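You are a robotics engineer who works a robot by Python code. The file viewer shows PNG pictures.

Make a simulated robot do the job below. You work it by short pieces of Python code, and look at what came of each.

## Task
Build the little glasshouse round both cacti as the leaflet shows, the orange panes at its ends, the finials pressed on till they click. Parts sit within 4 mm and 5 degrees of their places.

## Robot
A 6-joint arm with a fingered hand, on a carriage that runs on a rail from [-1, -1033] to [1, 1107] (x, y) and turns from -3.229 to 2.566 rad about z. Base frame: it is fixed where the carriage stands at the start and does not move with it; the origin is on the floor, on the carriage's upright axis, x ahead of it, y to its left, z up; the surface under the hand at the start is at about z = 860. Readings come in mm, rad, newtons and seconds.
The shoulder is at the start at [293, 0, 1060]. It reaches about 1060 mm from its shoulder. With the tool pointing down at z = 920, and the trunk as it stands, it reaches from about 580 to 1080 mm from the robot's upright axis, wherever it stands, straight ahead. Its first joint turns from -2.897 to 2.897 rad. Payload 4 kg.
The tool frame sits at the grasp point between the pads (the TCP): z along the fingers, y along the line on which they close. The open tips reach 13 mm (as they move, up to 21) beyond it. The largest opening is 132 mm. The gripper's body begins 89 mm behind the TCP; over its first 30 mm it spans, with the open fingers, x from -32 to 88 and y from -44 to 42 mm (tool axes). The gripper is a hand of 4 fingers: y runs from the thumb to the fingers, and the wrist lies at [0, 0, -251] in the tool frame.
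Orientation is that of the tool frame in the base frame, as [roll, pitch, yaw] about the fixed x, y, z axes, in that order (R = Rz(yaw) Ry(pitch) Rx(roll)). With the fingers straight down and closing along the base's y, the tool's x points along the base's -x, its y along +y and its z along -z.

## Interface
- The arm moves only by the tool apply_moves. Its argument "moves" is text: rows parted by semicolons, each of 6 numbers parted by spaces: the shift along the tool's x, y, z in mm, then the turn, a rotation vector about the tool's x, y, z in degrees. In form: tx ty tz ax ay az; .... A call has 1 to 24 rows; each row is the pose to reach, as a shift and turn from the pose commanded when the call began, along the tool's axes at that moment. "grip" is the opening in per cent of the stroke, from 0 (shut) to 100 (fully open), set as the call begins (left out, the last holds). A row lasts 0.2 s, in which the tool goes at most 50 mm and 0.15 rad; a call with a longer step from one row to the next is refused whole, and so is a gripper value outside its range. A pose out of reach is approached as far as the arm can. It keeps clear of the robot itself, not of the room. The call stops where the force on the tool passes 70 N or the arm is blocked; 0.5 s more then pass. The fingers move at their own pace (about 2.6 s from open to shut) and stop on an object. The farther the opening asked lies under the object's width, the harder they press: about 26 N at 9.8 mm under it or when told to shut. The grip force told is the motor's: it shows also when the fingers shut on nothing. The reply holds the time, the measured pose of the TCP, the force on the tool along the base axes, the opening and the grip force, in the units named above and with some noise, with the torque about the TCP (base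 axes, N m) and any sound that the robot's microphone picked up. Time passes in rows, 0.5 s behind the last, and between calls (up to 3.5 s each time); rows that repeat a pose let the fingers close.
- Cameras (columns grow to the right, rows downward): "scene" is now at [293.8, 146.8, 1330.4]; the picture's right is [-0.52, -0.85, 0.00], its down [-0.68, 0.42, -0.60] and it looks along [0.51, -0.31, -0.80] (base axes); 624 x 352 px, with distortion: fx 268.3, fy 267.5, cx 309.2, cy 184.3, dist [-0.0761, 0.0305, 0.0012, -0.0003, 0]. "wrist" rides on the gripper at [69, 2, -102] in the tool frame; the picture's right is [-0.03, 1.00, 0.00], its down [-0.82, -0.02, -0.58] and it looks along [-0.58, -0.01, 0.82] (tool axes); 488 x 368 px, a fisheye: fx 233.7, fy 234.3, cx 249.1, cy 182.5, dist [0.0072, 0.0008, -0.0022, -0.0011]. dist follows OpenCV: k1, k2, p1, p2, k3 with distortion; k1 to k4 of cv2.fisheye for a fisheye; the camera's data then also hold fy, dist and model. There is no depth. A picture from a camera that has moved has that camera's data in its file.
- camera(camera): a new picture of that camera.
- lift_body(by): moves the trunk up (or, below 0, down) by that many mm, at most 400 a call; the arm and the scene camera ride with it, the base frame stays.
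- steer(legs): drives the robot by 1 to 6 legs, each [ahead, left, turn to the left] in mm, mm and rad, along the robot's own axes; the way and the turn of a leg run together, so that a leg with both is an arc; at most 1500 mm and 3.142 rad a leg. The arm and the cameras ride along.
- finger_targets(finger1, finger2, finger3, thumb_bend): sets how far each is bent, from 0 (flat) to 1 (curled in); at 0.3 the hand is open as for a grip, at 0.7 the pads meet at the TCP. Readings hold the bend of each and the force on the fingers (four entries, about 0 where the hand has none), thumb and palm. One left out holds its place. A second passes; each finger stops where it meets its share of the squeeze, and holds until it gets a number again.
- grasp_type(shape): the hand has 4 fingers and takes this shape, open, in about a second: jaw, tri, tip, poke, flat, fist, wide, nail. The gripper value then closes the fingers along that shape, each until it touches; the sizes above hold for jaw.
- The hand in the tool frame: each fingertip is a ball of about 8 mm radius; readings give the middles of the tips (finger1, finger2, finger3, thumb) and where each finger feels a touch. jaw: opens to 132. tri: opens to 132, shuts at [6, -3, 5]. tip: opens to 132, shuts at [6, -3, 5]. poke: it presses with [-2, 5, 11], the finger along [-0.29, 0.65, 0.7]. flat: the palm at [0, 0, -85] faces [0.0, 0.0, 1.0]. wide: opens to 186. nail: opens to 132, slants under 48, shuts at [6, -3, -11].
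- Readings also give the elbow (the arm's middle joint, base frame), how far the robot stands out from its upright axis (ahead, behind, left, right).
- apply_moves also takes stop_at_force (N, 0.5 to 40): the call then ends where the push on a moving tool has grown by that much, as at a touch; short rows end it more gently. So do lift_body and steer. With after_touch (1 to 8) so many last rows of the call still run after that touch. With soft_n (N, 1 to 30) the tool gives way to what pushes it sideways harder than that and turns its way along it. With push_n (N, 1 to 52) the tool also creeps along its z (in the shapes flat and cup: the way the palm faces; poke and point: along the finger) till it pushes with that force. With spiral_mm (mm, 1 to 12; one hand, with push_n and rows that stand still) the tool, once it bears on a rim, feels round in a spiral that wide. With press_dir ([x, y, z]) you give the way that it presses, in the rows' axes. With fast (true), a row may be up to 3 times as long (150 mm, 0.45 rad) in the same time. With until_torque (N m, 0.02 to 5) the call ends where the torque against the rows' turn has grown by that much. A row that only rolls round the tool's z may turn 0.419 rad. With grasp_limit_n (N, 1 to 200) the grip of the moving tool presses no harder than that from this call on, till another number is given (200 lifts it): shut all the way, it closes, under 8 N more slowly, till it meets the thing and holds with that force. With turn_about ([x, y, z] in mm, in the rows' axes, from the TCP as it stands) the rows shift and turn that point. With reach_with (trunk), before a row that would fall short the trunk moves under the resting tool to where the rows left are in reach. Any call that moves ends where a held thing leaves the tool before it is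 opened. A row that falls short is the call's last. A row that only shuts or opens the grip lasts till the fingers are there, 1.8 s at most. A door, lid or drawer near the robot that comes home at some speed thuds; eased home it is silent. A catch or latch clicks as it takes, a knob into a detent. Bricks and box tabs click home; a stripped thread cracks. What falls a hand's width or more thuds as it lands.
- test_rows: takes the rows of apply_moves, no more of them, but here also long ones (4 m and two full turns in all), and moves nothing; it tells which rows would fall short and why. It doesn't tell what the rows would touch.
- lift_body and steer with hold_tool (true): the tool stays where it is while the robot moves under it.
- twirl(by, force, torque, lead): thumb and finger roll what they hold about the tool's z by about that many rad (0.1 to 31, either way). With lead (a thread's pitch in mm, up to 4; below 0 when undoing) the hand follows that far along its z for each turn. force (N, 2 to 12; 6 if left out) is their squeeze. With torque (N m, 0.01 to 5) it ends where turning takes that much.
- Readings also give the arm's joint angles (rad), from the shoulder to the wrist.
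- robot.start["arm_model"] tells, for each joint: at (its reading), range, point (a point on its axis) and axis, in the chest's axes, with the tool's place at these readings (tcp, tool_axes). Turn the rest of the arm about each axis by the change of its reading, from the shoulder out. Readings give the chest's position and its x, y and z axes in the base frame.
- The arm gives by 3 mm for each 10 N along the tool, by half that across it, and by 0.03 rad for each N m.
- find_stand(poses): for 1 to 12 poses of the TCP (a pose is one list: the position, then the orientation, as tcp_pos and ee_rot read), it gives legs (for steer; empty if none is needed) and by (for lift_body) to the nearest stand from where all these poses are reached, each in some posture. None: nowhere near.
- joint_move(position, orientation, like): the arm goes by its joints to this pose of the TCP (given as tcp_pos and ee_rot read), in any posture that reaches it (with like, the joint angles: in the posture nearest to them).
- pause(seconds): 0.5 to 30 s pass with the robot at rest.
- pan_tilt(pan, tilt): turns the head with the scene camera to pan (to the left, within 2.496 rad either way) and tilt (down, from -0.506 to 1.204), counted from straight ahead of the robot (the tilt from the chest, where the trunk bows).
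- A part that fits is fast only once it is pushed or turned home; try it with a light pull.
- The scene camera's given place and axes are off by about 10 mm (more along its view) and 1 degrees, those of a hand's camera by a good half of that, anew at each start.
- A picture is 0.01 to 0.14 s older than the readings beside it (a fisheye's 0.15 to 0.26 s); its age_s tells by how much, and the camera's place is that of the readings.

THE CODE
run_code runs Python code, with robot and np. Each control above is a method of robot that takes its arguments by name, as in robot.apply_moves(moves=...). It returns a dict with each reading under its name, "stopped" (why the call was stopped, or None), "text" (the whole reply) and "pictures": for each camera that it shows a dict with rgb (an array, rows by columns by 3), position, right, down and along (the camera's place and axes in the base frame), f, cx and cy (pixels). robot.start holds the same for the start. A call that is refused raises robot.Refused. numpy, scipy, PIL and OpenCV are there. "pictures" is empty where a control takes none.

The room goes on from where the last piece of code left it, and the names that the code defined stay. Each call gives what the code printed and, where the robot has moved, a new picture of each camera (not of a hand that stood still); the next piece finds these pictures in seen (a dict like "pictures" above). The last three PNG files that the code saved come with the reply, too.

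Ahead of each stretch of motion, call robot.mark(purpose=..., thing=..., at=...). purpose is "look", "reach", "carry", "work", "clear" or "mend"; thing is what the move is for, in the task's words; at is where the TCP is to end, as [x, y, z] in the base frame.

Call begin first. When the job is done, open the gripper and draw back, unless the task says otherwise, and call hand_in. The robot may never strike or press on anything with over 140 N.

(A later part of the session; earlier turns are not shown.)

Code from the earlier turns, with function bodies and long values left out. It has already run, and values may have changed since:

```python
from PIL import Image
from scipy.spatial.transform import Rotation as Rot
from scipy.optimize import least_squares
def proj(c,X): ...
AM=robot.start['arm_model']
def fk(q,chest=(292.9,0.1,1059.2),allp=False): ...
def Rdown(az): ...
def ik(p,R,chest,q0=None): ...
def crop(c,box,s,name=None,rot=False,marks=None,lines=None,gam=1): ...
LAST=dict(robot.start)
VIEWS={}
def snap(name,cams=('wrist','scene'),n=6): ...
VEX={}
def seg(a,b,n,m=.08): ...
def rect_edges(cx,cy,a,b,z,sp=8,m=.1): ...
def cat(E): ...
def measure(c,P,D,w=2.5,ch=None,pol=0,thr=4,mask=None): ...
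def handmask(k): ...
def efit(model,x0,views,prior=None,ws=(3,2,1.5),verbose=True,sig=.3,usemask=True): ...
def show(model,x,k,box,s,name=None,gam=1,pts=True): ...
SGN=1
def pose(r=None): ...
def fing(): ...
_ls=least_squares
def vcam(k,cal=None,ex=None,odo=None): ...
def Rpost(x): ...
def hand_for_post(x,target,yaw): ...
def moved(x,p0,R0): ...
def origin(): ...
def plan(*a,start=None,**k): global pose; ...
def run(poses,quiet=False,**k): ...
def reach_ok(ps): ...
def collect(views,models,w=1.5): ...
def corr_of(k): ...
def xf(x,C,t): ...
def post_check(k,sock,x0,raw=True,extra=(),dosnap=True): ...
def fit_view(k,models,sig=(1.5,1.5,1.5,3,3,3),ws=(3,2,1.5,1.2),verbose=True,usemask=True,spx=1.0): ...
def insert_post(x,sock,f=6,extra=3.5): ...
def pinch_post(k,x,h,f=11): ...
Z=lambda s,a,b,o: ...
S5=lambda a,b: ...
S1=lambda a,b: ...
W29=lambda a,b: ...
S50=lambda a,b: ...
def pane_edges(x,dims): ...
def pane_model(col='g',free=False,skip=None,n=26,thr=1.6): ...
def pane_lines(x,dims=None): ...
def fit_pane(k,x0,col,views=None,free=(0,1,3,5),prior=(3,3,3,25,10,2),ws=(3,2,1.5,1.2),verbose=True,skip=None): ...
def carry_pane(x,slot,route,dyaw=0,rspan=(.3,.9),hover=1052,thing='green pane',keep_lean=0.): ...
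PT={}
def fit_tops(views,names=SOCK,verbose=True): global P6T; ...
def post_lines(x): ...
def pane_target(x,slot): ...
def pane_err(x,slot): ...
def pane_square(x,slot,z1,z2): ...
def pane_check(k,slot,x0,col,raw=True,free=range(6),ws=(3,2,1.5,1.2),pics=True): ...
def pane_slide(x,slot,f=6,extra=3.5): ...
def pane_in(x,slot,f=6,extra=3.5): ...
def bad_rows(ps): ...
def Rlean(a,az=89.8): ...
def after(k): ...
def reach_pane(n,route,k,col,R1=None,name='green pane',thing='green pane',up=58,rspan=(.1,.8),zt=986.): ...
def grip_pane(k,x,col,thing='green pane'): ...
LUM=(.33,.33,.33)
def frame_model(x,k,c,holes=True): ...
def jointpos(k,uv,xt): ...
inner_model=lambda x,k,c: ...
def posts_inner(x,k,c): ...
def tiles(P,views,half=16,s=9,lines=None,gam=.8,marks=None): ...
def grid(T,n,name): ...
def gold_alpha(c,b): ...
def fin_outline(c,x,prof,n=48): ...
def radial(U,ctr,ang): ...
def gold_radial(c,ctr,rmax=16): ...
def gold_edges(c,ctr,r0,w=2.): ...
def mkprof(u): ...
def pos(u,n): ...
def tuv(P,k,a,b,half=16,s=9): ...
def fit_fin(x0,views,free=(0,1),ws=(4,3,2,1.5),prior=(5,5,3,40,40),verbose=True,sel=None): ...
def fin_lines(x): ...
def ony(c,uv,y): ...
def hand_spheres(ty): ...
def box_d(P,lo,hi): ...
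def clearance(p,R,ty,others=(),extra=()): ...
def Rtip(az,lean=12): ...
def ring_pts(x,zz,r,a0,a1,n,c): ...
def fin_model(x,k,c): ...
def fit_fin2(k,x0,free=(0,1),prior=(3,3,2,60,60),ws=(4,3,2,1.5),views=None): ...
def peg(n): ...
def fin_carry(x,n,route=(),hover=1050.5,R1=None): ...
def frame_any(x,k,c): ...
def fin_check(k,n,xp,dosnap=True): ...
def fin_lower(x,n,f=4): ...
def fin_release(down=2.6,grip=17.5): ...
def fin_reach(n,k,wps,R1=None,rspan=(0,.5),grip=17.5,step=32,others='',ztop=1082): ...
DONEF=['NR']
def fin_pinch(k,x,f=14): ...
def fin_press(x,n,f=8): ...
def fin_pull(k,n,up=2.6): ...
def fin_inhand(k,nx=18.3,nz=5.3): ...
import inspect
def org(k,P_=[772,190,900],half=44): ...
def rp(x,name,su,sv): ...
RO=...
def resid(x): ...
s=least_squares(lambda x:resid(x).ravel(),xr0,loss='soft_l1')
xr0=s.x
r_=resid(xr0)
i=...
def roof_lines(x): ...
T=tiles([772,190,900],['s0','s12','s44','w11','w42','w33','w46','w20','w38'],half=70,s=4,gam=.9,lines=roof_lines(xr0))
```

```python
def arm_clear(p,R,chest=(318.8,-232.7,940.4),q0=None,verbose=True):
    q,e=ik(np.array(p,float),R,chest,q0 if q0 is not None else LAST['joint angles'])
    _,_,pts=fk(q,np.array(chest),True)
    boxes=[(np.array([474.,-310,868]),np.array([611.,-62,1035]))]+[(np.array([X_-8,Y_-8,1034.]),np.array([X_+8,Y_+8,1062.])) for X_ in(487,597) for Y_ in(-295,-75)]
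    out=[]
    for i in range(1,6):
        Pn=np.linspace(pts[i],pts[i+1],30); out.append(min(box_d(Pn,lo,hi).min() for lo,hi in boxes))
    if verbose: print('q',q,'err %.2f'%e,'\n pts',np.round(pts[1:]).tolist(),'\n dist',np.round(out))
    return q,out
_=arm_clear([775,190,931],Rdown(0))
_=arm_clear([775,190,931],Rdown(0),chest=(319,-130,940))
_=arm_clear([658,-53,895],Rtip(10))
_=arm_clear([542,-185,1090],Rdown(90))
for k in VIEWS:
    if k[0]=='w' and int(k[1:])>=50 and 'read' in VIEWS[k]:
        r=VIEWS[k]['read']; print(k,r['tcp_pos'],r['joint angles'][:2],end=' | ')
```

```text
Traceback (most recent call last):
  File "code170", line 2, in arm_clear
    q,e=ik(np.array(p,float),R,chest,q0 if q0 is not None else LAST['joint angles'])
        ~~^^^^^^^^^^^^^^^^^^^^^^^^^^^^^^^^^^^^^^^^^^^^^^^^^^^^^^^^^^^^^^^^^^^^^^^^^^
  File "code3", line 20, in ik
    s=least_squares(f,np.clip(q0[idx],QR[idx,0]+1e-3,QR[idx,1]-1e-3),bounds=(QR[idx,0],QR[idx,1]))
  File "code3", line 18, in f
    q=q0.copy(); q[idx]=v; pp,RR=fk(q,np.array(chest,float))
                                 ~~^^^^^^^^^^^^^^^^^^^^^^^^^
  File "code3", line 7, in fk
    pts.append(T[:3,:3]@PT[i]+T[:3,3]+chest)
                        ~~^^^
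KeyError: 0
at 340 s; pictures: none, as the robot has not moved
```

```python
PT_save=PT
def fk(q,chest=(292.9,0.1,1059.2),allp=False):
    PT_=np.array(AM['point']); AX_=np.array(AM['axis']); Q0_=np.array(AM['at'])
    T=np.eye(4); pts=[]
    for i in range(7):
        pts.append(T[:3,:3]@PT_[i]+T[:3,3]+chest)
        if np.linalg.norm(AX_[i])<.5: continue
        R=Rot.from_rotvec(AX_[i]/np.linalg.norm(AX_[i])*(q[i]-Q0_[i])).as_matrix()
        A=np.eye(4); A[:3,:3]=R; A[:3,3]=PT_[i]-R@PT_[i]; T=T@A
    p=T[:3,:3]@np.array(AM['tcp'])+T[:3,3]+chest; R=T[:3,:3]@np.array(AM['tool_axes']).T
    return (p,R,np.array(pts)) if allp else (p,R)
print(fk(LAST['joint angles'],np.array([318.8,-232.7,940.4]),True))
_=arm_clear([775,190,931],Rdown(0))
_=arm_clear([775,190,931],Rdown(0),chest=(319,-130,940))
_=arm_clear([658,-53,895],Rtip(10))
_=arm_clear([542,-185,1090],Rdown(90))
for k in VIEWS:
    if k[0]=='w' and 50<=int(k[1:])<100 and 'read' in VIEWS[k]:
        r=VIEWS[k]['read']; print(k,r['tcp_pos'],r['joint angles'][:2],end=' | ')
```

```text
(array([ 581.99,  -77.7 , 1062.05]), array([[ 0.96,  0.17, -0.21],
       [ 0.16, -0.99, -0.04],
       [-0.21,  0.  , -0.98]]), array([[ 318.8 , -232.7 ,  777.9 ],
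       [ 318.8 , -232.7 ,  940.4 ],
       [ 303.3 , -240.78, 1066.44],
       [ 302.26, -241.36, 1365.83],
       [ 414.49, -182.84, 1373.62],
       [ 633.63,  -68.77, 1307.83],
       [ 619.27,  -71.27, 1239.36]]))
q [-0.75  0.55  0.    1.39 -0.    1.2   2.32] err 0.00 
 pts [[319.0, -233.0, 940.0], [368.0, -187.0, 1049.0], [507.0, -58.0, 1280.0], [600.0, 28.0, 1274.0], [775.0, 190.0, 1182.0], [775.0, 190.0, 1112.0]] 
 dist [107.  98. 219. 232. 310.]
q [-0.61  0.4   0.    1.63 -0.    1.11  2.18] err 0.00 
 pts [[319.0, -130.0, 940.0], [360.0, -101.0, 1057.0], [485.0, -14.0, 1314.0], [588.0, 59.0, 1297.0], [775.0, 190.0, 1182.0], [775.0, 190.0, 1112.0]] 
 dist [116. 105. 258. 261. 310.]
q [-0.45  0.19  0.    2.07  0.06  1.08  1.81] err 0.00 
 pts [[319.0, -233.0, 940.0], [340.0, -222.0, 1065.0], [426.0, -181.0, 1349.0], [532.0, -130.0, 1304.0], [710.0, -44.0, 1141.0], [695.0, -47.0, 1072.0]] 
 dist [137. 137. 249. 130.  93.]
q [-0.21 -0.45  0.    2.12 -0.    1.47  0.21] err 0.00 
 pts [[319.0, -233.0, 940.0], [264.0, -244.0, 1055.0], [172.0, -264.0, 1339.0], [293.0, -238.0, 1367.0], [542.0, -185.0, 1341.0], [542.0, -185.0, 1271.0]] 
 dist [155. 211. 360. 299. 236.]
w50 [594.0, -204.0, 1006.7] [-0.106, -0.307] | w51 [547.4, -435.2, 987.1] [0.731, -0.216] | w52 [546.5, -435.1, 986.2] [0.728, -0.218] | w53 [598.9, -130.7, 1171.7] [-0.358, -0.279] | w54 [597.4, -129.3, 1149.8] [-0.368, -0.286] | w55 [595.1, -129.9, 1012.3] [-0.367, -0.265] | w56 [613.0, -577.0, 987.4] [0.866, 0.129] | w57 [609.9, -580.0, 986.1] [0.874, 0.129] | w58 [596.3, -238.2, 1170.9] [0.023, -0.323] | w59 [596.2, -241.6, 1013.3] [0.033, -0.312] | w60 [597.7, -242.4, 1070.2] [0.037, -0.333] | w61 [485.0, -436.4, 984.8] [0.995, -0.209] | w62 [480.5, -434.2, 983.4] [1.002, -0.216] | w63 [485.4, -241.2, 1167.7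] [0.353, -0.557] | w64 [485.8, -239.8, 1010.7] [0.34, -0.572] | w65 [541.5, -581.7, 986.5] [1.004, 0.037] | w66 [544.8, -579.7, 985.9] [0.991, 0.037] | w67 [489.9, -128.6, 1171.9] [-0.552, -0.497] | w68 [488.5, -128.5, 1014.0] [-0.555, -0.518] | w69 [608.6, -435.4, 986.6] [0.607, -0.093] | w70 [609.2, -434.6, 984.8] [0.606, -0.091] | w71 [546.2, -74.5, 1167.0] [-0.613, -0.323] | w72 [542.6, -72.4, 1012.4] [-0.625, -0.312] | w73 [478.4, -580.8, 984.7] [1.141, -0.028] | w74 [478.1, -578.1, 984.6] [1.138, -0.026] | w75 [542.6, -292.2, 1165.7] [0.25, -0.431] | w76 [542.7, -295.0, 1011.3] [0.264, -0.431] | w77 [770.3, -526.6, 889.9] [0.576, 0.403] | w78 [770.8, -525.1, 890.2] [0.576, 0.401] | w79 [769.0, -526.1, 922.6] [0.578, 0.368] | w80 [543.2, -182.5, 1058.8] [-0.22, -0.443] | w81 [542.5, -183.7, 1032.1] [-0.211, -0.433] | w82 [662.7, -221.3, 893.4] [-0.073, 0.103] | w83 [660.7, -223.4, 894.7] [-0.073, 0.098] | w84 [472.2, -300.7, 1078.0] [0.244, -0.508] | w85 [468.4, -300.9, 1060.5] [0.246, -0.517] | w86 [469.6, -300.8, 1060.1] [0.248, -0.517] | w87 [467.4, -301.4, 1063.1] [0.25, -0.515] | w88 [681.7, -189.2, 897.0] [-0.147, 0.154] | w89 [681.1, -189.6, 895.9] [-0.143, 0.154] | w90 [470.7, -82.2, 1075.0] [-0.691, -0.363] | w92 [691.9, -294.1, 900.0] [0.099, 0.159] | w93 [690.4, -294.0, 895.4] [0.099, 0.161] | w94 [583.4, -302.7, 1080.1] [0.159, -0.237] | w96 [657.7, -52.7, 897.6] [-0.45, 0.187] | w97 [657.9, -53.0, 894.9] [-0.449, 0.19] | w98 [579.6, -75.5, 1081.0] [-0.49, -0.145] |
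at 340 s; pictures: none, as the robot has not moved
```

```python
def armdraw(k,rad=(50,)):
    c=vcam(k); r=VIEWS[k]['read']; q=r['joint angles']; _,_,pts=fk(q,np.array(r['chest position']),True)
    ax=np.array([np.sin(q[0]),np.cos(q[0]),0]); d=pts[3]-pts[1]; d/=np.linalg.norm(d); n=np.cross(ax,d)
    L_=[]
    for t in (0.25,.4,.55,.7):
        o=pts[1]+t*(pts[3]-pts[1]); th=np.linspace(0,2*np.pi,25)
        for rr in rad:
            Pc=o+rr*(np.cos(th)[:,None]*ax+np.sin(th)[:,None]*n)
            ok=((Pc-c['position'])@c['along'])/np.linalg.norm(Pc-c['position'],axis=1)>.55
            if ok.all(): L_.append(Pc)
            elif ok.sum()>2:
                for i in range(24):
                    if ok[i] and ok[i+1]: L_.append(Pc[i:i+2])
    return crop(c,(0,0,624,352),1.5,lines=L_,gam=.7)
ks=[k for k in ['s77','s97','s89','s73','s6','s44'] if k in VIEWS]
grid([armdraw(k) for k in ks],2,'a.png'); print(ks)
```

```text
['s77', 's97', 's89', 's73', 's6', 's44']
at 340 s; pictures: a.png
```

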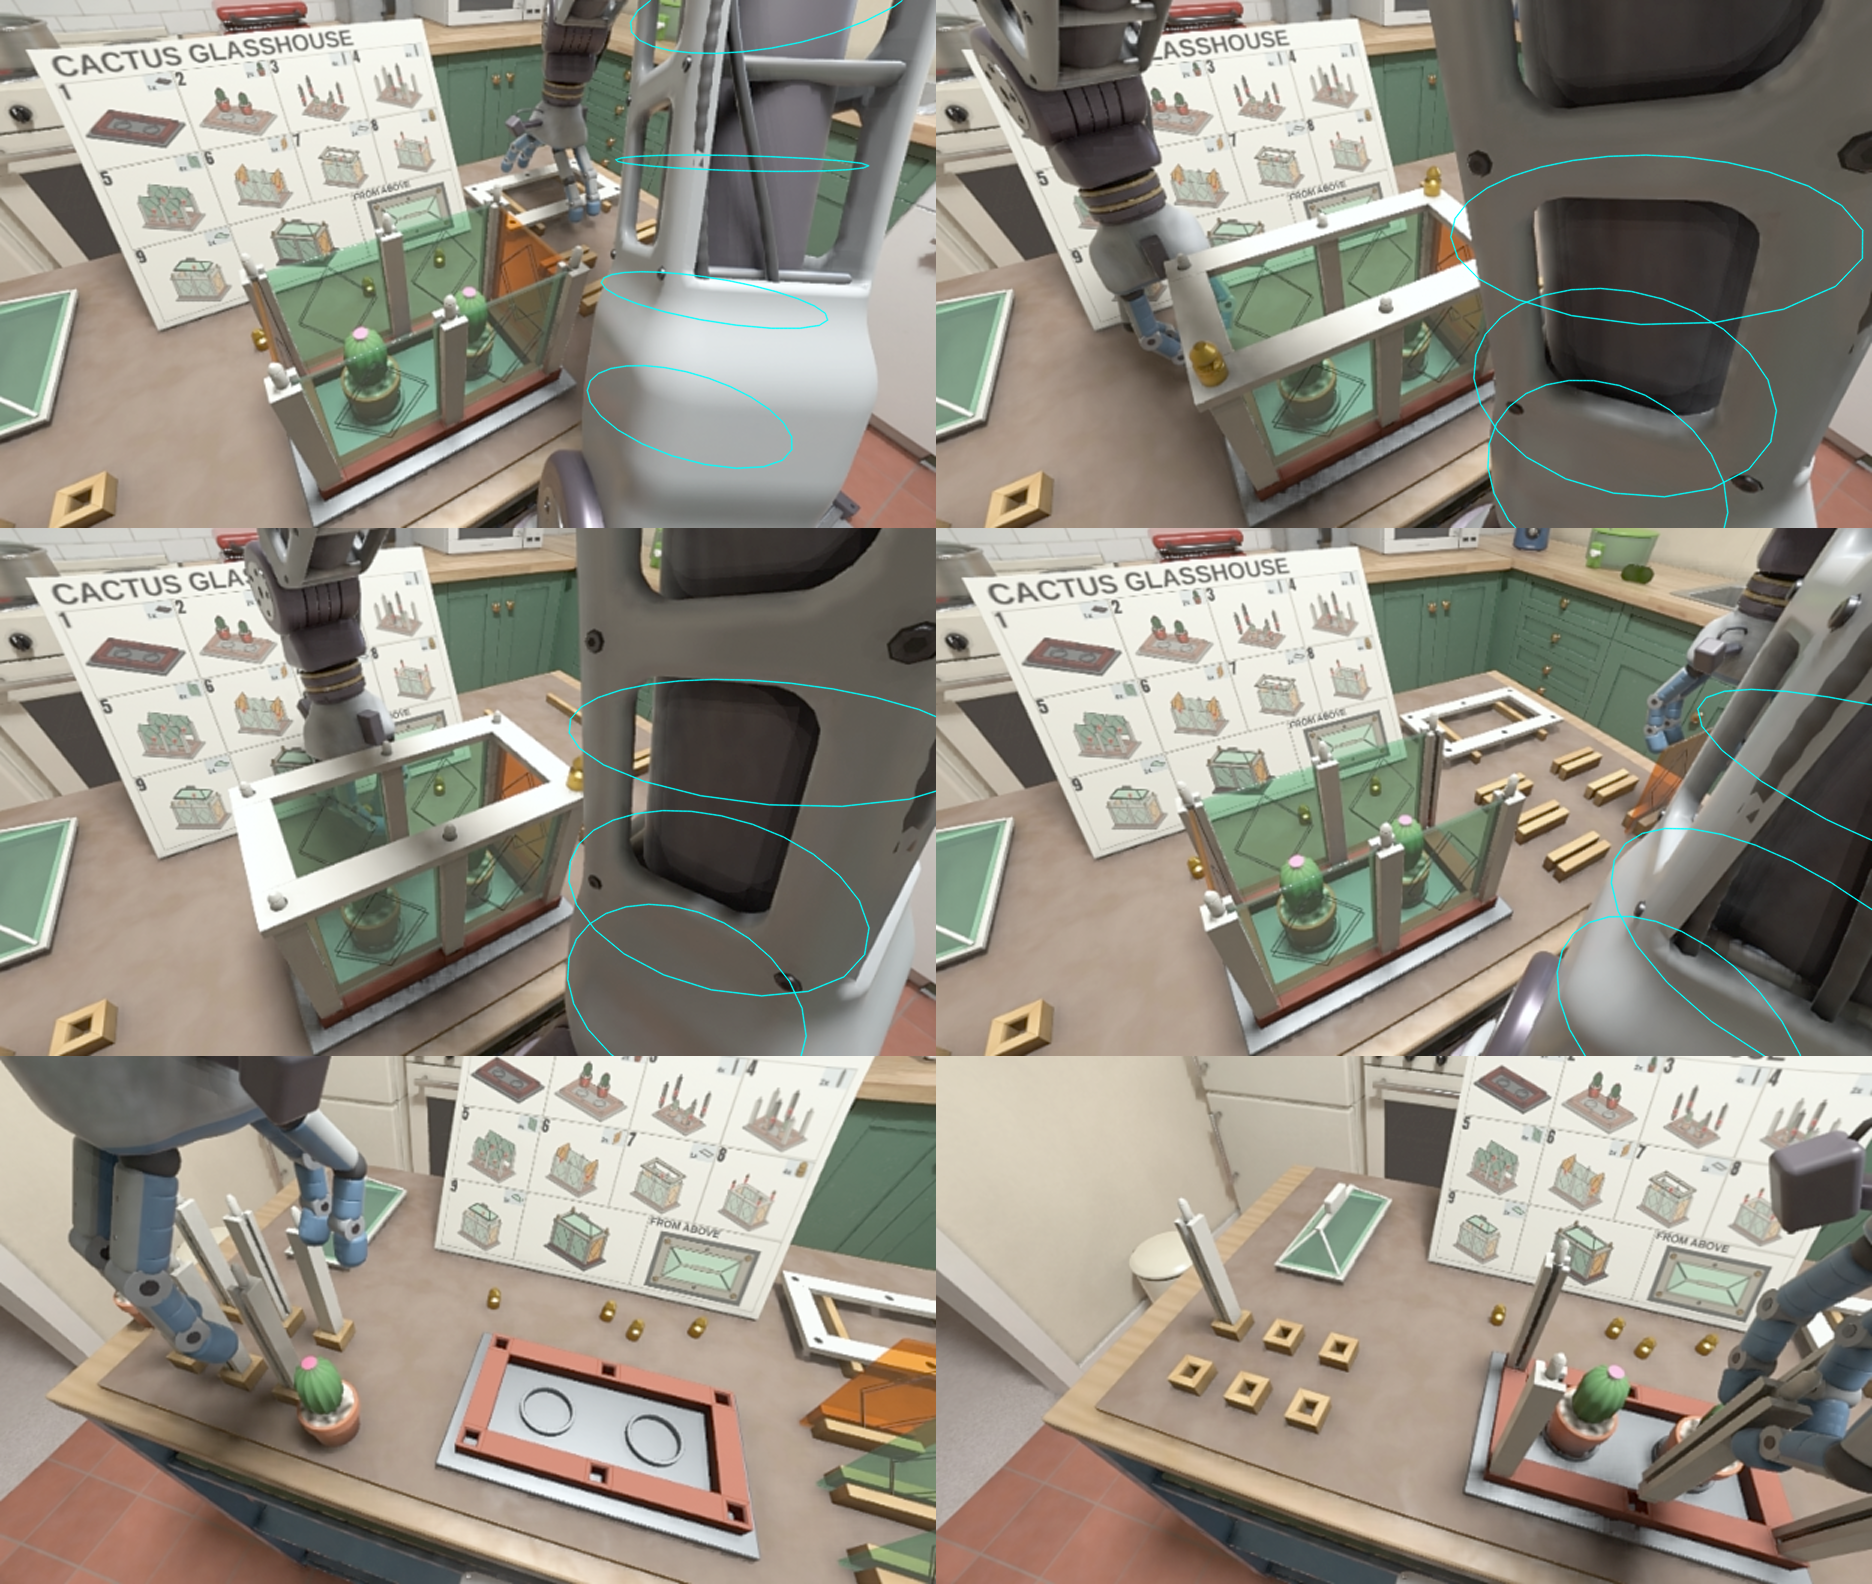

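```python
p,R=pose()
st=(p+[0,0,24],R)
Rg=Rdown(-0.5); pg=np.array([775.4,190.1,932.])
ps=plan([st[0]+[12,25,14],[735,150,1040],pg+[0,0,55],pg],Rg,step=42,rnd=40,rspan=(0.05,.7),hold=2,start=st)
print(len(ps),reach_ok(ps))
FINP=[np.r_[peg(n)[:2],1034] for n in('NR','NL','FR','FL')]
for q in ps:
    print(np.round(q[0]),np.round(clearance(q[0],q[1],24,FINP)),np.round(arm_clear(q[0],q[1],verbose=False)[1]))
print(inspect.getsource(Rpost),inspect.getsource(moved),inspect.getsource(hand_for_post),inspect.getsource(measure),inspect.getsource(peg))
```

```text
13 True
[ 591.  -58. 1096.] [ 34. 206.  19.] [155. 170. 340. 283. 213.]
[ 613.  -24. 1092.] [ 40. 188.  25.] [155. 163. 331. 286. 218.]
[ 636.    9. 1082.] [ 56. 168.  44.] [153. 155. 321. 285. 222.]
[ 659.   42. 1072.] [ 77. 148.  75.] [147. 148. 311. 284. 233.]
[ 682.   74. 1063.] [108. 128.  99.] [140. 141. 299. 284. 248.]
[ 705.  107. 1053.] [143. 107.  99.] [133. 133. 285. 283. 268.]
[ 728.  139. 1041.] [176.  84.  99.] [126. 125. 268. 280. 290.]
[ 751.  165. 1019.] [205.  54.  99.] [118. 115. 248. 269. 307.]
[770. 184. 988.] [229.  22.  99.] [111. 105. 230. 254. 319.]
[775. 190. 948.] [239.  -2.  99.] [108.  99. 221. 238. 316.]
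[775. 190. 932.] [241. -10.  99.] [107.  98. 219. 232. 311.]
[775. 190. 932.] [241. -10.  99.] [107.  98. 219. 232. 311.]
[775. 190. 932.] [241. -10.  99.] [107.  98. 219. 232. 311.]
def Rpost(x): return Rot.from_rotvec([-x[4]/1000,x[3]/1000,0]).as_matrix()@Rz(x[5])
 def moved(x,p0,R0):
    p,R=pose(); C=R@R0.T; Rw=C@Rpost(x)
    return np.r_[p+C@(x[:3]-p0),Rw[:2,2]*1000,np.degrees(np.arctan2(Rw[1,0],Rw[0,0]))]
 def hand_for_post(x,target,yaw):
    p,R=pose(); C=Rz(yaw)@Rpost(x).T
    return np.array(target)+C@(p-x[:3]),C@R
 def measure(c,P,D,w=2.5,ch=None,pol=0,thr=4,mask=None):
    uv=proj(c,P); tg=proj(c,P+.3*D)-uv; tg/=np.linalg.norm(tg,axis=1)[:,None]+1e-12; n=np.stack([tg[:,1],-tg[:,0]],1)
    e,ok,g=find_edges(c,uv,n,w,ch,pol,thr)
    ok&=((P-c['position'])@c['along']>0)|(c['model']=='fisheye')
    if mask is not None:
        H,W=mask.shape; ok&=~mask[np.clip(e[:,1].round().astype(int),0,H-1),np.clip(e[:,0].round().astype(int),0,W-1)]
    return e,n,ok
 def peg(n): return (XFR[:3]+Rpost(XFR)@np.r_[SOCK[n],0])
at 340 s; pictures: scene, wrist
```

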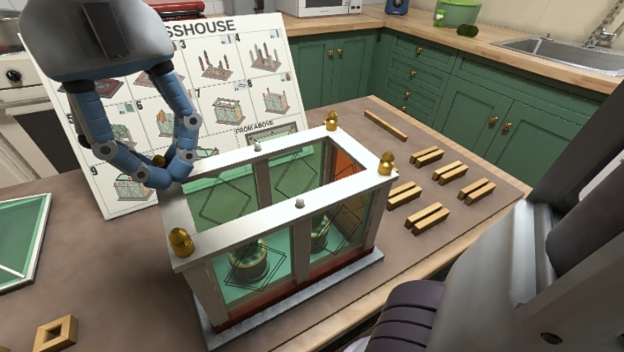

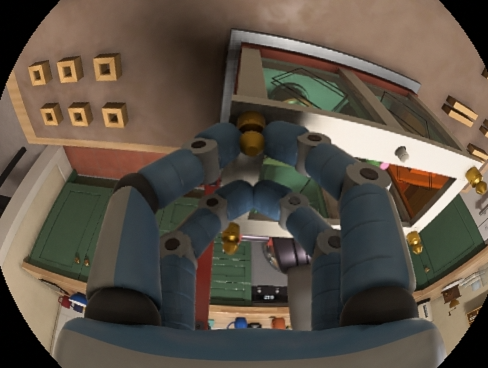

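```python
fin_release(down=3.0); DONEF.append('FL')
st=origin()
ps=plan([st[0]+[12,25,14],[738,153,1035],pg+[0,0,62],pg+[0,0,36]],Rg,step=42,rnd=35,rspan=(0.05,.7))
ps+=[(pg+[0,0,d],Rg) for d in (18,6,0,0)]
assert reach_ok(ps)
robot.mark(purpose='reach',thing='roof handle',at=list(pg))
r=run(ps); fing()
snap('100'); VEX['s100']=VEX['s50']
crop(vcam('w100'),(0,0,488,368),3,'a.png',lines=roof_lines(xr0))
```

```text
t 340.5 tcp [ 582.5   -78.59 1061.08] az 9.82 tilt [-202.3, -35.4] F [-0.1, 0.3, 4.6] T [0.01, -0.03, -0.01] gap 6.5 gf 13.7 stop None
    touch: [[19.4, 9.3, 4.4], -, -, [18.9, -5.5, 4.6]]
t 346.3 tcp [773.81 189.73 931.04] az 359.53 tilt [-1.8, -0.2] F [-1.1, 1.1, 0.8] T [0.0, 0.01, 0.01] gap 33.1 gf 0.0 stop None
   tips [[18.0, 23.7, 5.1], [-18.2, 23.4, 5.4], [-18.6, -23.8, 5.3], [18.5, -23.5, 5.7]] ff [0.0, 0.0, 0.1, 0.0, 0.0, 0.1] bend [0.6, 0.6, 0.6, 0.6]
at 346 s; pictures: scene, wrist, a.png
```

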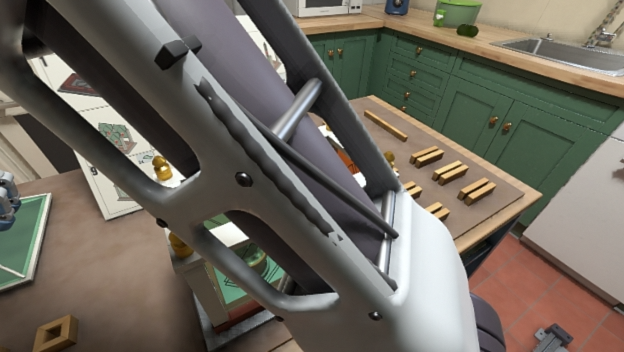

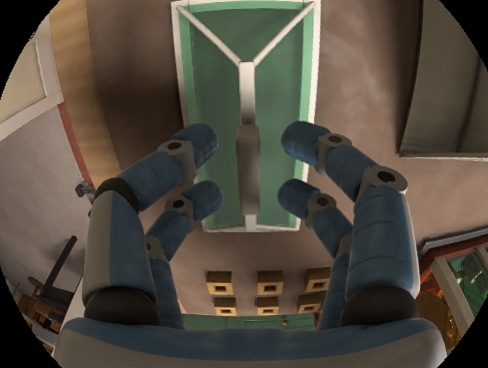

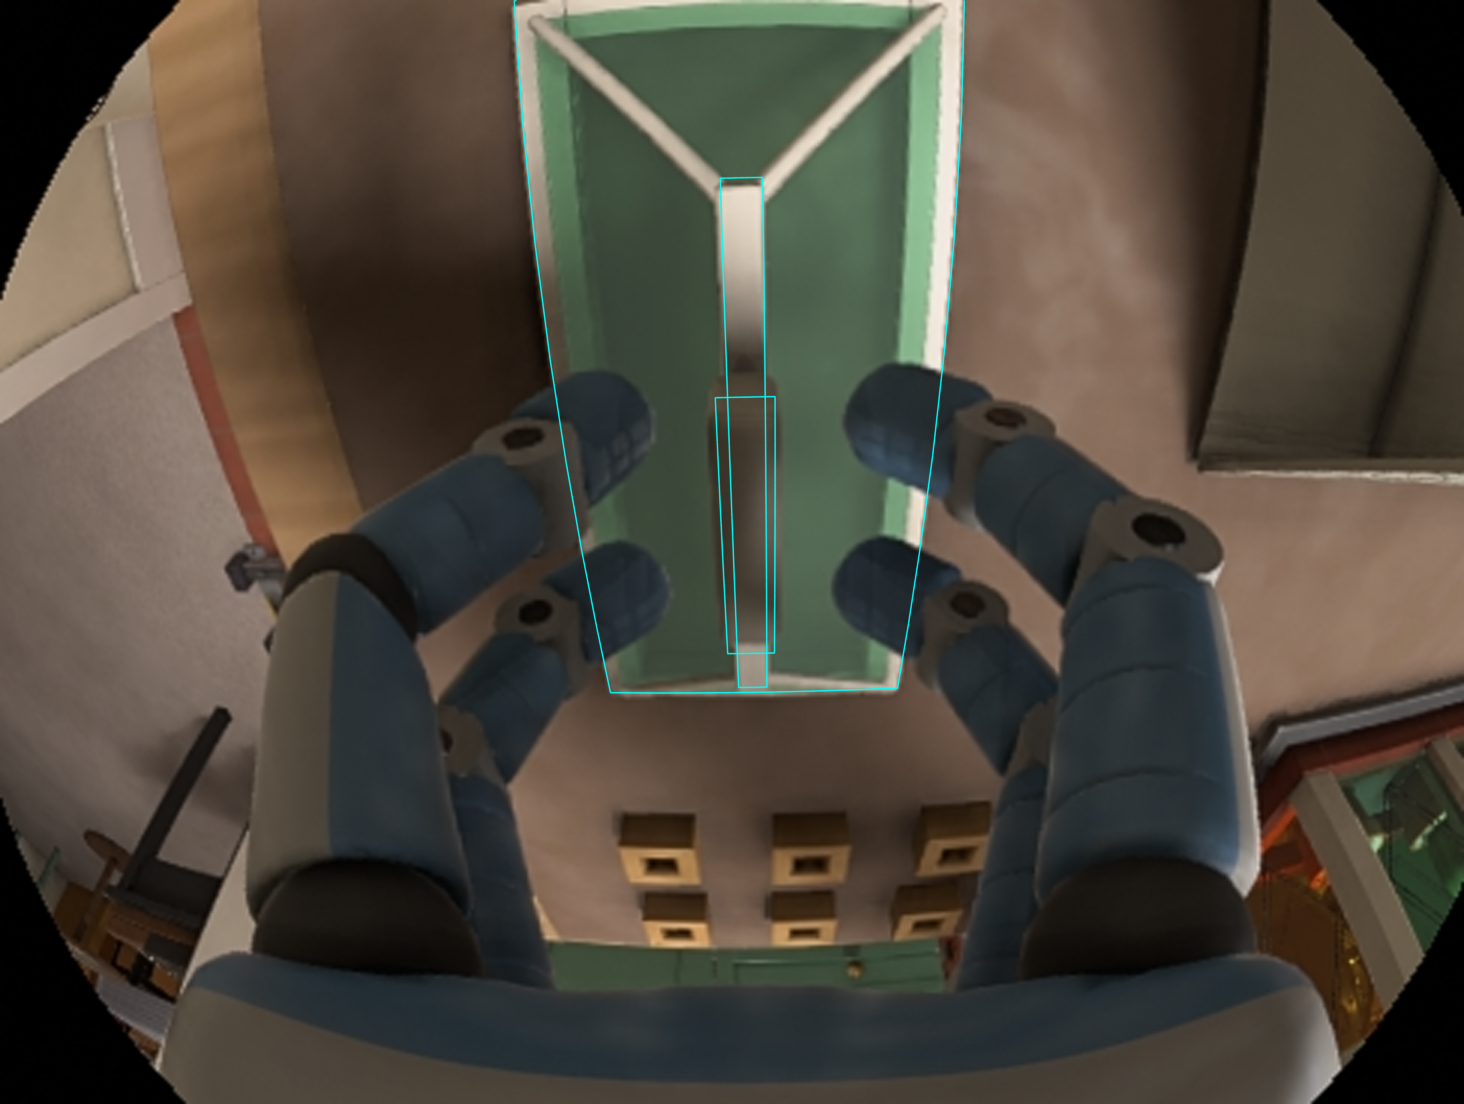

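```python
RD=np.array([100.,47.3,57.5,3.5,37.2,25.5,4.9,58.])  # a,b,ridge half len, ridge half w, ridge h, handle half len, half thick, handle top (above rim top)
def roof_model(x,k,c,d=None,parts='rgh'):
    d=(x[6:14] if len(x)>6 else RD) if d is None else d
    a,b,r,rw,zg,hl,ht,zh=d; R=Rpost(x); o=np.array(x[:3]); out=[]
    T=lambda E:(lambda P,D:(P@R.T+o,D@R.T))(*cat(E))
    cl=R.T@(c['position']-o)
    if 'r' in parts: out.append(T(rect_edges(0,0,a,b,0,(14,26),.04))+(dict(ch=LUM,pol=SGN,thr=8),))
    if 'g' in parts:
        s_=1 if cl[0]>0 else -1
        E=rect_edges(s_*(r+hl+3)/2,0,(r-hl-3)/2,rw,zg,(3,6),.15); E.pop(2 if s_>0 else 0)
        out.append(T(E)+(dict(ch=LUM,pol=SGN,thr=8),))
    if 'h' in parts and k[0]=='s' or k in('w11','w12','w42','w46','w33','w43'):
        out.append(T(rect_edges(0,0,hl,ht,zh,(3,8),.15))+(dict(ch=LUM,pol=SGN,thr=8),))
    return out
x0=np.r_[775.4,190.1,878.6,0,0,-0.5,RD]
vs=['s0','s12','s44','w11','w42','w33','w46','w100']
# each view gets its own small shift
def joint(u,k,c):
    x=u[:14].copy(); i=vs.index(k); x[:3]+=u[14+3*i:17+3*i]; return roof_model(x,k,c)
u0=np.r_[x0,np.zeros(3*len(vs))]
u=efit(joint,u0,vs,prior=[3,3,2,1,1,2]+[4]*8+[1.5]*(3*len(vs)),ws=(3,2,1.5,1.2),verbose=False)
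print(u[:6],'\n',u[6:14],'\n',u[14:].reshape(-1,3))
T=[show(joint,u,'w100',np.array((150,0,350,250)),5,gam=.7)]
Image.fromarray(T[0]).save('a.png')
```

```text
[775.23 189.68 879.85  -8.96  -4.01  -0.4 ] 
 [101.78  47.64  58.64   3.95  37.42  25.68   5.62  56.35] 
 [[ 0.41  0.41 -0.44]
 [ 0.29  0.46  0.37]
 [-1.91 -0.83  2.33]
 [ 0.25 -0.36  0.26]
 [ 0.29 -0.65  0.15]
 [ 0.58  1.49 -0.21]
 [-0.28 -1.22  0.3 ]
 [-1.85  0.75 -2.95]]
at 346 s; pictures: a.png
```

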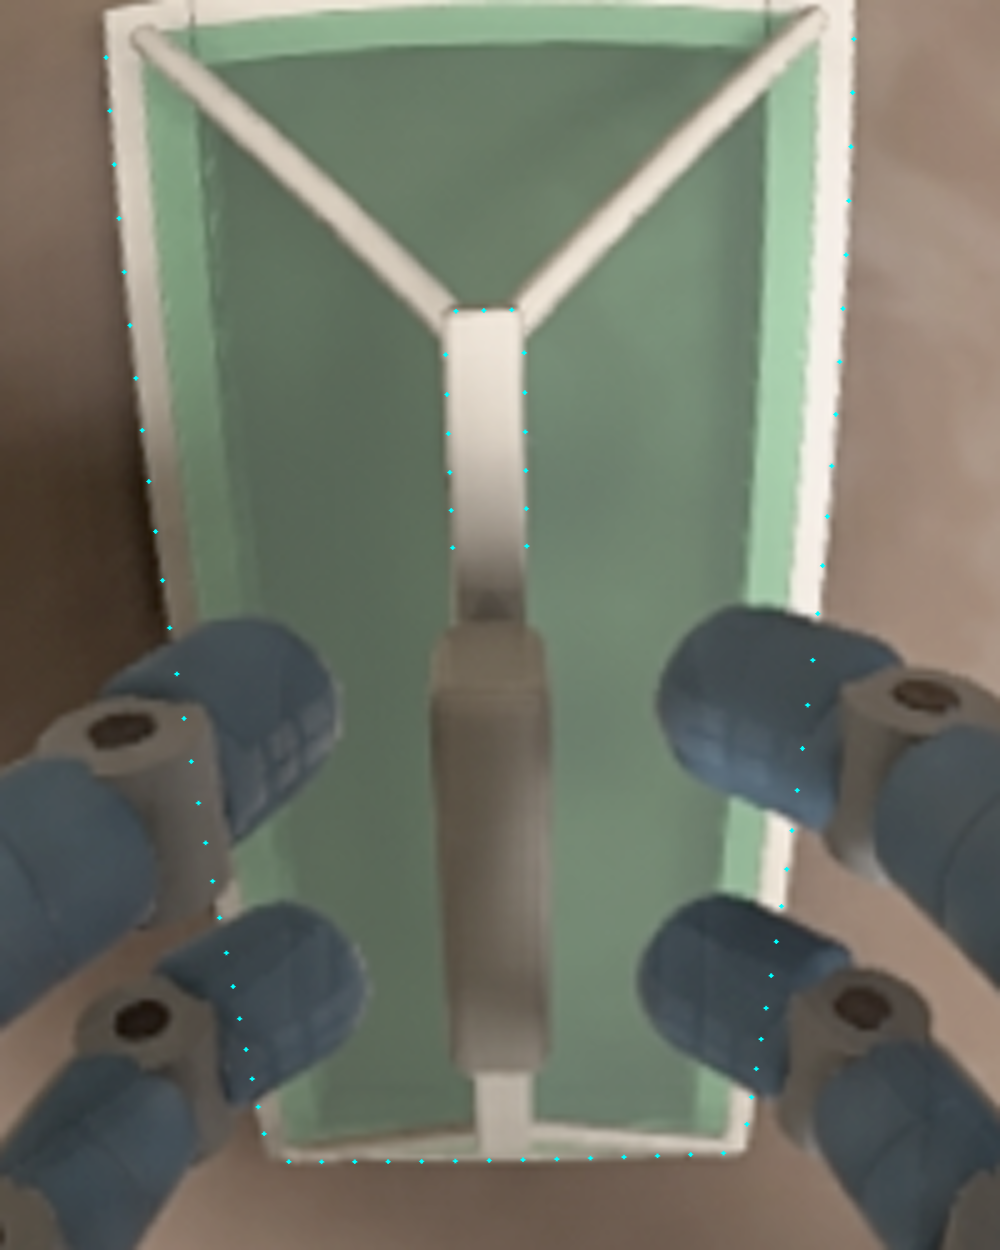

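```python
RD=np.array([102,47.3,58.3,4,37.4,25.3,5.4,56.4])
p,R=pose()
robot.mark(purpose='reach',thing='roof handle',at=list(p))
r=run([(p,R)]*8,grip=0,grasp_limit_n=16); fing()
snap('101'); VEX['s101']=VEX['s50']
print(r['text'][-900:])
```

```text
t 348.9 tcp [773.85 189.75 930.71] az 359.53 tilt [-1.4, 0.0] F [0.1, 0.2, -0.3] T [0.02, -0.02, 0.02] gap 9.1 gf 16.5 stop None
    mean force: [0.05, 0.07, 0.12]
    touch: [[18.2, 6.4, 3.8], [-18.7, 6.0, 5.8], [-18.0, -5.8, 5.6], [19.7, -6.1, 5.4]]
   tips [[17.2, 11.8, 4.3], [-17.7, 11.1, 5.7], [-18.8, -11.6, 4.0], [19.6, -10.9, 5.0]] ff [13.7, 13.8, 13.9, 0.0, 13.5, 0.0] bend [0.69, 0.69, 0.68, 0.67]
time_s: 348.9
tcp_pos: [775.2, 189.2, 930.6]
ee_rot: [3.142, 0.001, -0.005]
ft_force: [0.1, 0.2, -0.3]
mean force: [0.05, 0.07, 0.12]
wrist_torque: [0.02, -0.02, 0.02]
finger_gap: 9.1
finger_force: 16.5
shape: wide
bend: [0.69, 0.69, 0.68, 0.67]
finger forces: [13.7, 13.8, 13.9, 0.0, 13.5, 0.0]
fingertips: [[17.2, 11.8, 4.3], [-17.7, 11.1, 5.7], [-18.8, -11.6, 4.0], [19.6, -10.9, 5.0]]
touch: [[18.2, 6.4, 3.8], [-18.7, 6.0, 5.8], [-18.0, -5.8, 5.6], [19.7, -6.1, 5.4]]
joint angles: [-0.745, 0.552, 0.0, 1.388, 0.0, 1.201, 2.325]
elbow: [504.8, -58.7, 1281.9]
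joints allow a turn about the tool's z of: [0.698, -5.236]
trunk travel left (down, up): [-255.0, 373.0]
robot x, y, heading: [0.2, -231.0, 0.002]
stands out: [870.0, 300.0, 1571.0, 1030.0]
chest position: [318.8, -232.6, 940.4]
chest axes: [[1.0, 0.0018, 0.0], [-0.0018, 1.0, 0.0], [0.0, 0.0, 1.0]]
head pan, tilt: [-0.518, 0.723]
at 349 s; pictures: scene, wrist
```

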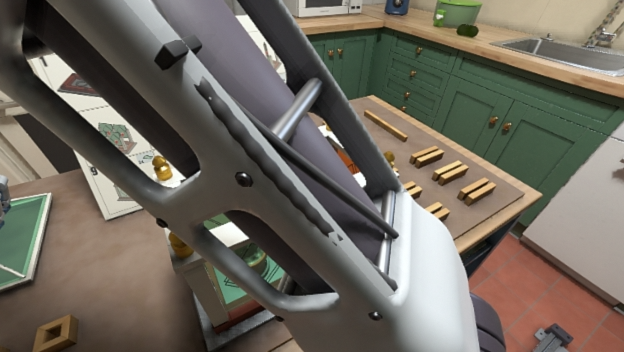

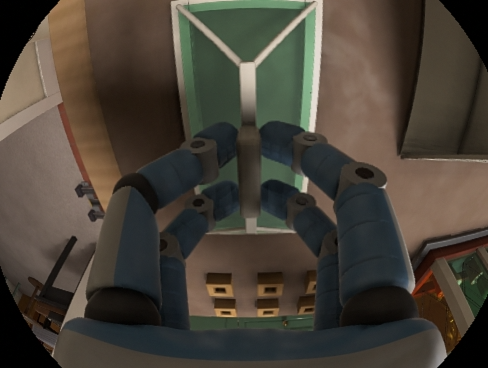

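```python
RE=np.array([4.5,11.,2.,4.5,1.,2.5])  # white band, rim width, hip radius, hip foot inset, hip foot z, hip top below ridge top
def roof2(x,k,c):
    d=x[6:14] if len(x)>6 else RD; e=x[14:20] if len(x)>14 else RE
    a,b,r,rw,zg,hl,ht,zh=d; R=Rpost(x); o=np.array(x[:3]); cl=R.T@(c['position']-o)
    T=lambda E:(lambda P,D:(P@R.T+o,D@R.T))(*cat(E))
    out=roof_model(np.r_[x[:6],d],k,c)
    if k[0]=='w':
        out.append(T(rect_edges(0,0,a-e[0],b-e[0],0,(12,22),.1))+(dict(ch=np.array([1.,0,0]),pol=-SGN,thr=8),))
        out.append(T(rect_edges(0,0,a-e[1],b-e[1],0,(10,20),.12))+(dict(ch=LUM,pol=-SGN,thr=8),))
    s_=1 if cl[0]>0 else -1; E=[]
    for sv in(-1,1):
        A_=np.array([s_*(a-e[3]),sv*(b-e[3]),e[4]]); B_=np.array([s_*r,0,zg-e[5]]); dd=(B_-A_)/np.linalg.norm(B_-A_)
        n=np.cross(dd,cl-(A_+B_)/2); n/=np.linalg.norm(n)
        E.append(seg(A_+e[2]*n,B_+e[2]*n,8,.22)); E.append(seg(B_-e[2]*n,A_-e[2]*n,8,.22))
    if k[0]=='w': out.append(T(E)+(dict(ch=np.array([1.,0,0]),pol=0,thr=8),))
    return out
vs=['s0','s12','s44','w11','w42','w33','w46','w100','w101']
def joint(u,k,c):
    x=u[:20].copy(); i=vs.index(k); x[:6]+=u[20+6*i:26+6*i]; return roof2(x,k,c)
u0=np.r_[775.2,189.7,879,0,0,-.4,RD,RE,np.zeros(6*len(vs))]; u0[20+6*7:20+6*7+3]=[-1.8,.7,-2.5]; u0[20+6*8:20+6*8+3]=[-1.8,.7,-2.5]
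u=efit(joint,u0,vs,prior=[3,3,2,.1,.1,2]+[3]*14+[1.5,1.5,1.5,3,3,.2]*len(vs),ws=(3,2,1.5,1.2),verbose=False)
print(u[:6],'\n',u[6:14],u[14:20],'\n',u[20:].reshape(-1,6)); print(pose()[0])
Image.fromarray(show(joint,u,'w101',np.array((150,0,350,250)),5,gam=.7)).save('a.png')
```

```text
[775.5  189.76 878.76   0.    -0.01  -0.34] 
 [101.12  47.77  57.09   3.94  36.88  25.66   5.6   57.43] [ 4.85 11.41  0.    9.36  2.14 -1.27] 
 [[  1.1    0.43  -0.46 -17.4   -4.02  -0.2 ]
 [ -1.28   0.72  -0.07  11.81  -3.71   0.18]
 [ -2.19   0.99   0.35  15.39 -14.89   0.65]
 [  1.8   -0.74  -1.26 -18.71   0.19  -0.1 ]
 [ -0.53  -0.48  -0.49   6.48  -4.95   0.03]
 [  0.11   1.17  -0.31  -4.89  -2.51   0.17]
 [ -1.34  -1.62   0.23   0.61  -1.82   0.05]
 [ -1.11   0.58  -1.37   0.72   0.13  -0.06]
 [ -1.06   0.15   0.83   0.21   0.77  -0.14]]
[773.85 189.75 930.71]
at 349 s; pictures: a.png
```

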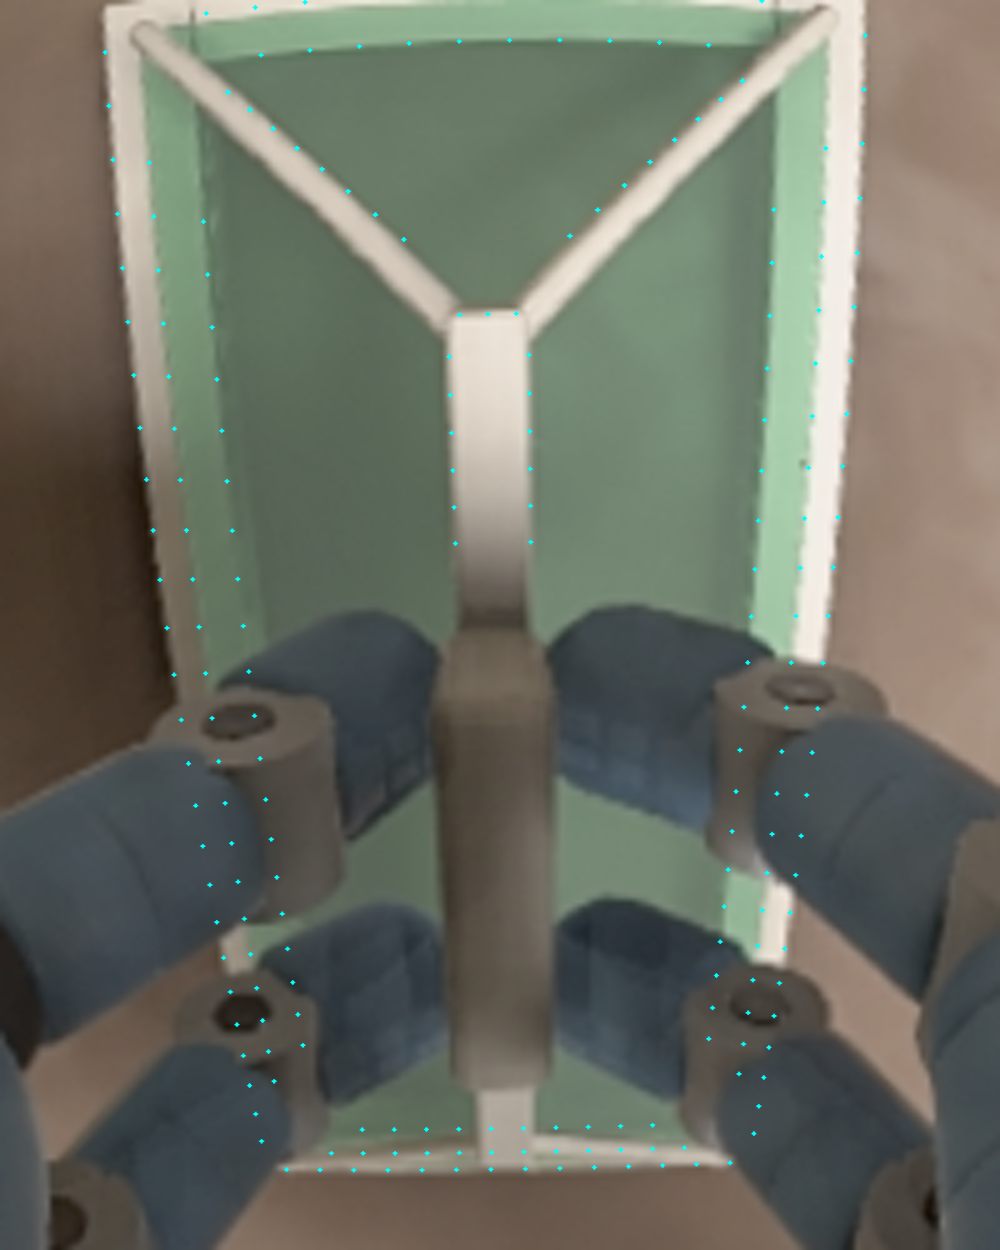

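```python
RE=np.array([4.8,11.3,2.,4.5,1.,2.5])
def roof2(x,k,c):
    d=x[6:14] if len(x)>6 else RD; e=x[14:20] if len(x)>14 else RE
    a,b,r,rw,zg,hl,ht,zh=d; R=Rpost(x); o=np.array(x[:3]); cl=R.T@(c['position']-o)
    T=lambda E:(lambda P,D:(P@R.T+o,D@R.T))(*cat(E))
    out=roof_model(np.r_[x[:6],d],k,c)
    s_=1 if cl[0]>0 else -1
    if k[0]=='w':
        E=rect_edges(0,0,a-e[0],b-e[0],0,(12,22),.1); E.pop(2 if s_>0 else 0)
        out.append(T(E)+(dict(ch=np.array([1.,0,0]),pol=-SGN,thr=8),))
        E=rect_edges(0,0,a-e[1],b-e[1],0,(10,20),.12); E.pop(2 if s_>0 else 0)
        out.append(T(E)+(dict(ch=LUM,pol=-SGN,thr=8),))
        E=[]
        for sv in(-1,1):
            A_=np.array([s_*(a-e[3]),sv*(b-e[3]),e[4]]); B_=np.array([s_*r,0,zg-e[5]]); dd=(B_-A_)/np.linalg.norm(B_-A_)
            n=np.cross(dd,cl-(A_+B_)/2); n/=np.linalg.norm(n)
            E.append(seg(A_+e[2]*n,B_+e[2]*n,8,.22)); E.append(seg(B_-e[2]*n,A_-e[2]*n,8,.22))
        out.append(T(E)+(dict(ch=np.array([1.,0,0]),pol=SGN,thr=8),))
    return out
u0[6:20]=np.r_[RD,RE]; u0[20+6*8:20+6*8+3]=[-1.2,.2,0]
pr=np.array([3,3,2,.1,.1,2]+[2]*14+[1.5,1.5,1.5,2,2,.2]*len(vs))
def joint2(v,k,c):
    u=u0+v*pr; return joint(u,k,c)
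def efit2(model,n,views,ws=(3,2,1.5,1.2),sig=.5):
    v=np.zeros(n); cs={k:vcam(k) for k in views}
    for w in ws:
        M={k:[measure(cs[k],P,D,w=w,mask=handmask(k),**o) for P,D,o in model(v,k,cs[k])] for k in views}
        def f(v):
            res=[]
            for k in views:
                mm=model(v,k,cs[k]); P=np.concatenate([q[0] for q in mm]); e=np.concatenate([q[0] for q in M[k]]); n_=np.concatenate([q[1] for q in M[k]]); ok=np.concatenate([q[2] for q in M[k]])
                r=((proj(cs[k],P[ok])-e[ok])*n_[ok]).sum(1); res.append(np.sign(r)*np.sqrt(np.log1p((r/.4)**2))*.4/sig)
            return np.r_[np.concatenate(res),v]
        s=_ls(f,v); v=s.x
    efit2.sd=np.sqrt(np.diag(np.linalg.inv(s.jac.T@s.jac))); efit2.med=np.median(np.abs(s.fun[:-n]))*sig; efit2.n=len(s.fun)-n
    return v
v=efit2(joint2,len(u0),vs); u=u0+v*pr
print(u[:6],'\n',u[6:14],u[14:20],'\n',u[20:].reshape(-1,6),efit2.med); print(pose()[0])
Image.fromarray(show(joint,u,'w101',np.array((150,0,350,250)),5,gam=.7)).save('a.png')
```

```text
[775.43 189.74 878.89   0.    -0.01  -0.37] 
 [101.32  47.8   57.41   3.94  37.04  25.55   5.62  56.93] [ 4.87 11.46  1.67  4.37  2.04 -4.16] 
 [[-0.15  0.37 -0.13 -1.42 -0.71 -0.05]
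 [-0.1   0.69 -0.04  0.67 -0.45  0.04]
 [-0.78  0.67  0.52  0.59 -1.4   0.  ]
 [ 0.57 -0.62 -0.76 -0.82 -0.03 -0.15]
 [ 0.18 -0.48 -0.7   1.33 -1.19  0.06]
 [ 0.21  1.22 -0.41 -0.25 -1.4   0.01]
 [-0.58 -1.58  0.05  0.48 -0.98 -0.01]
 [-1.2   0.55 -1.67 -0.53  0.18  0.06]
 [-1.08  0.08  0.59  0.39  0.36  0.02]] 0.14830029292692798
[773.85 189.75 930.71]
at 349 s; pictures: a.png
```

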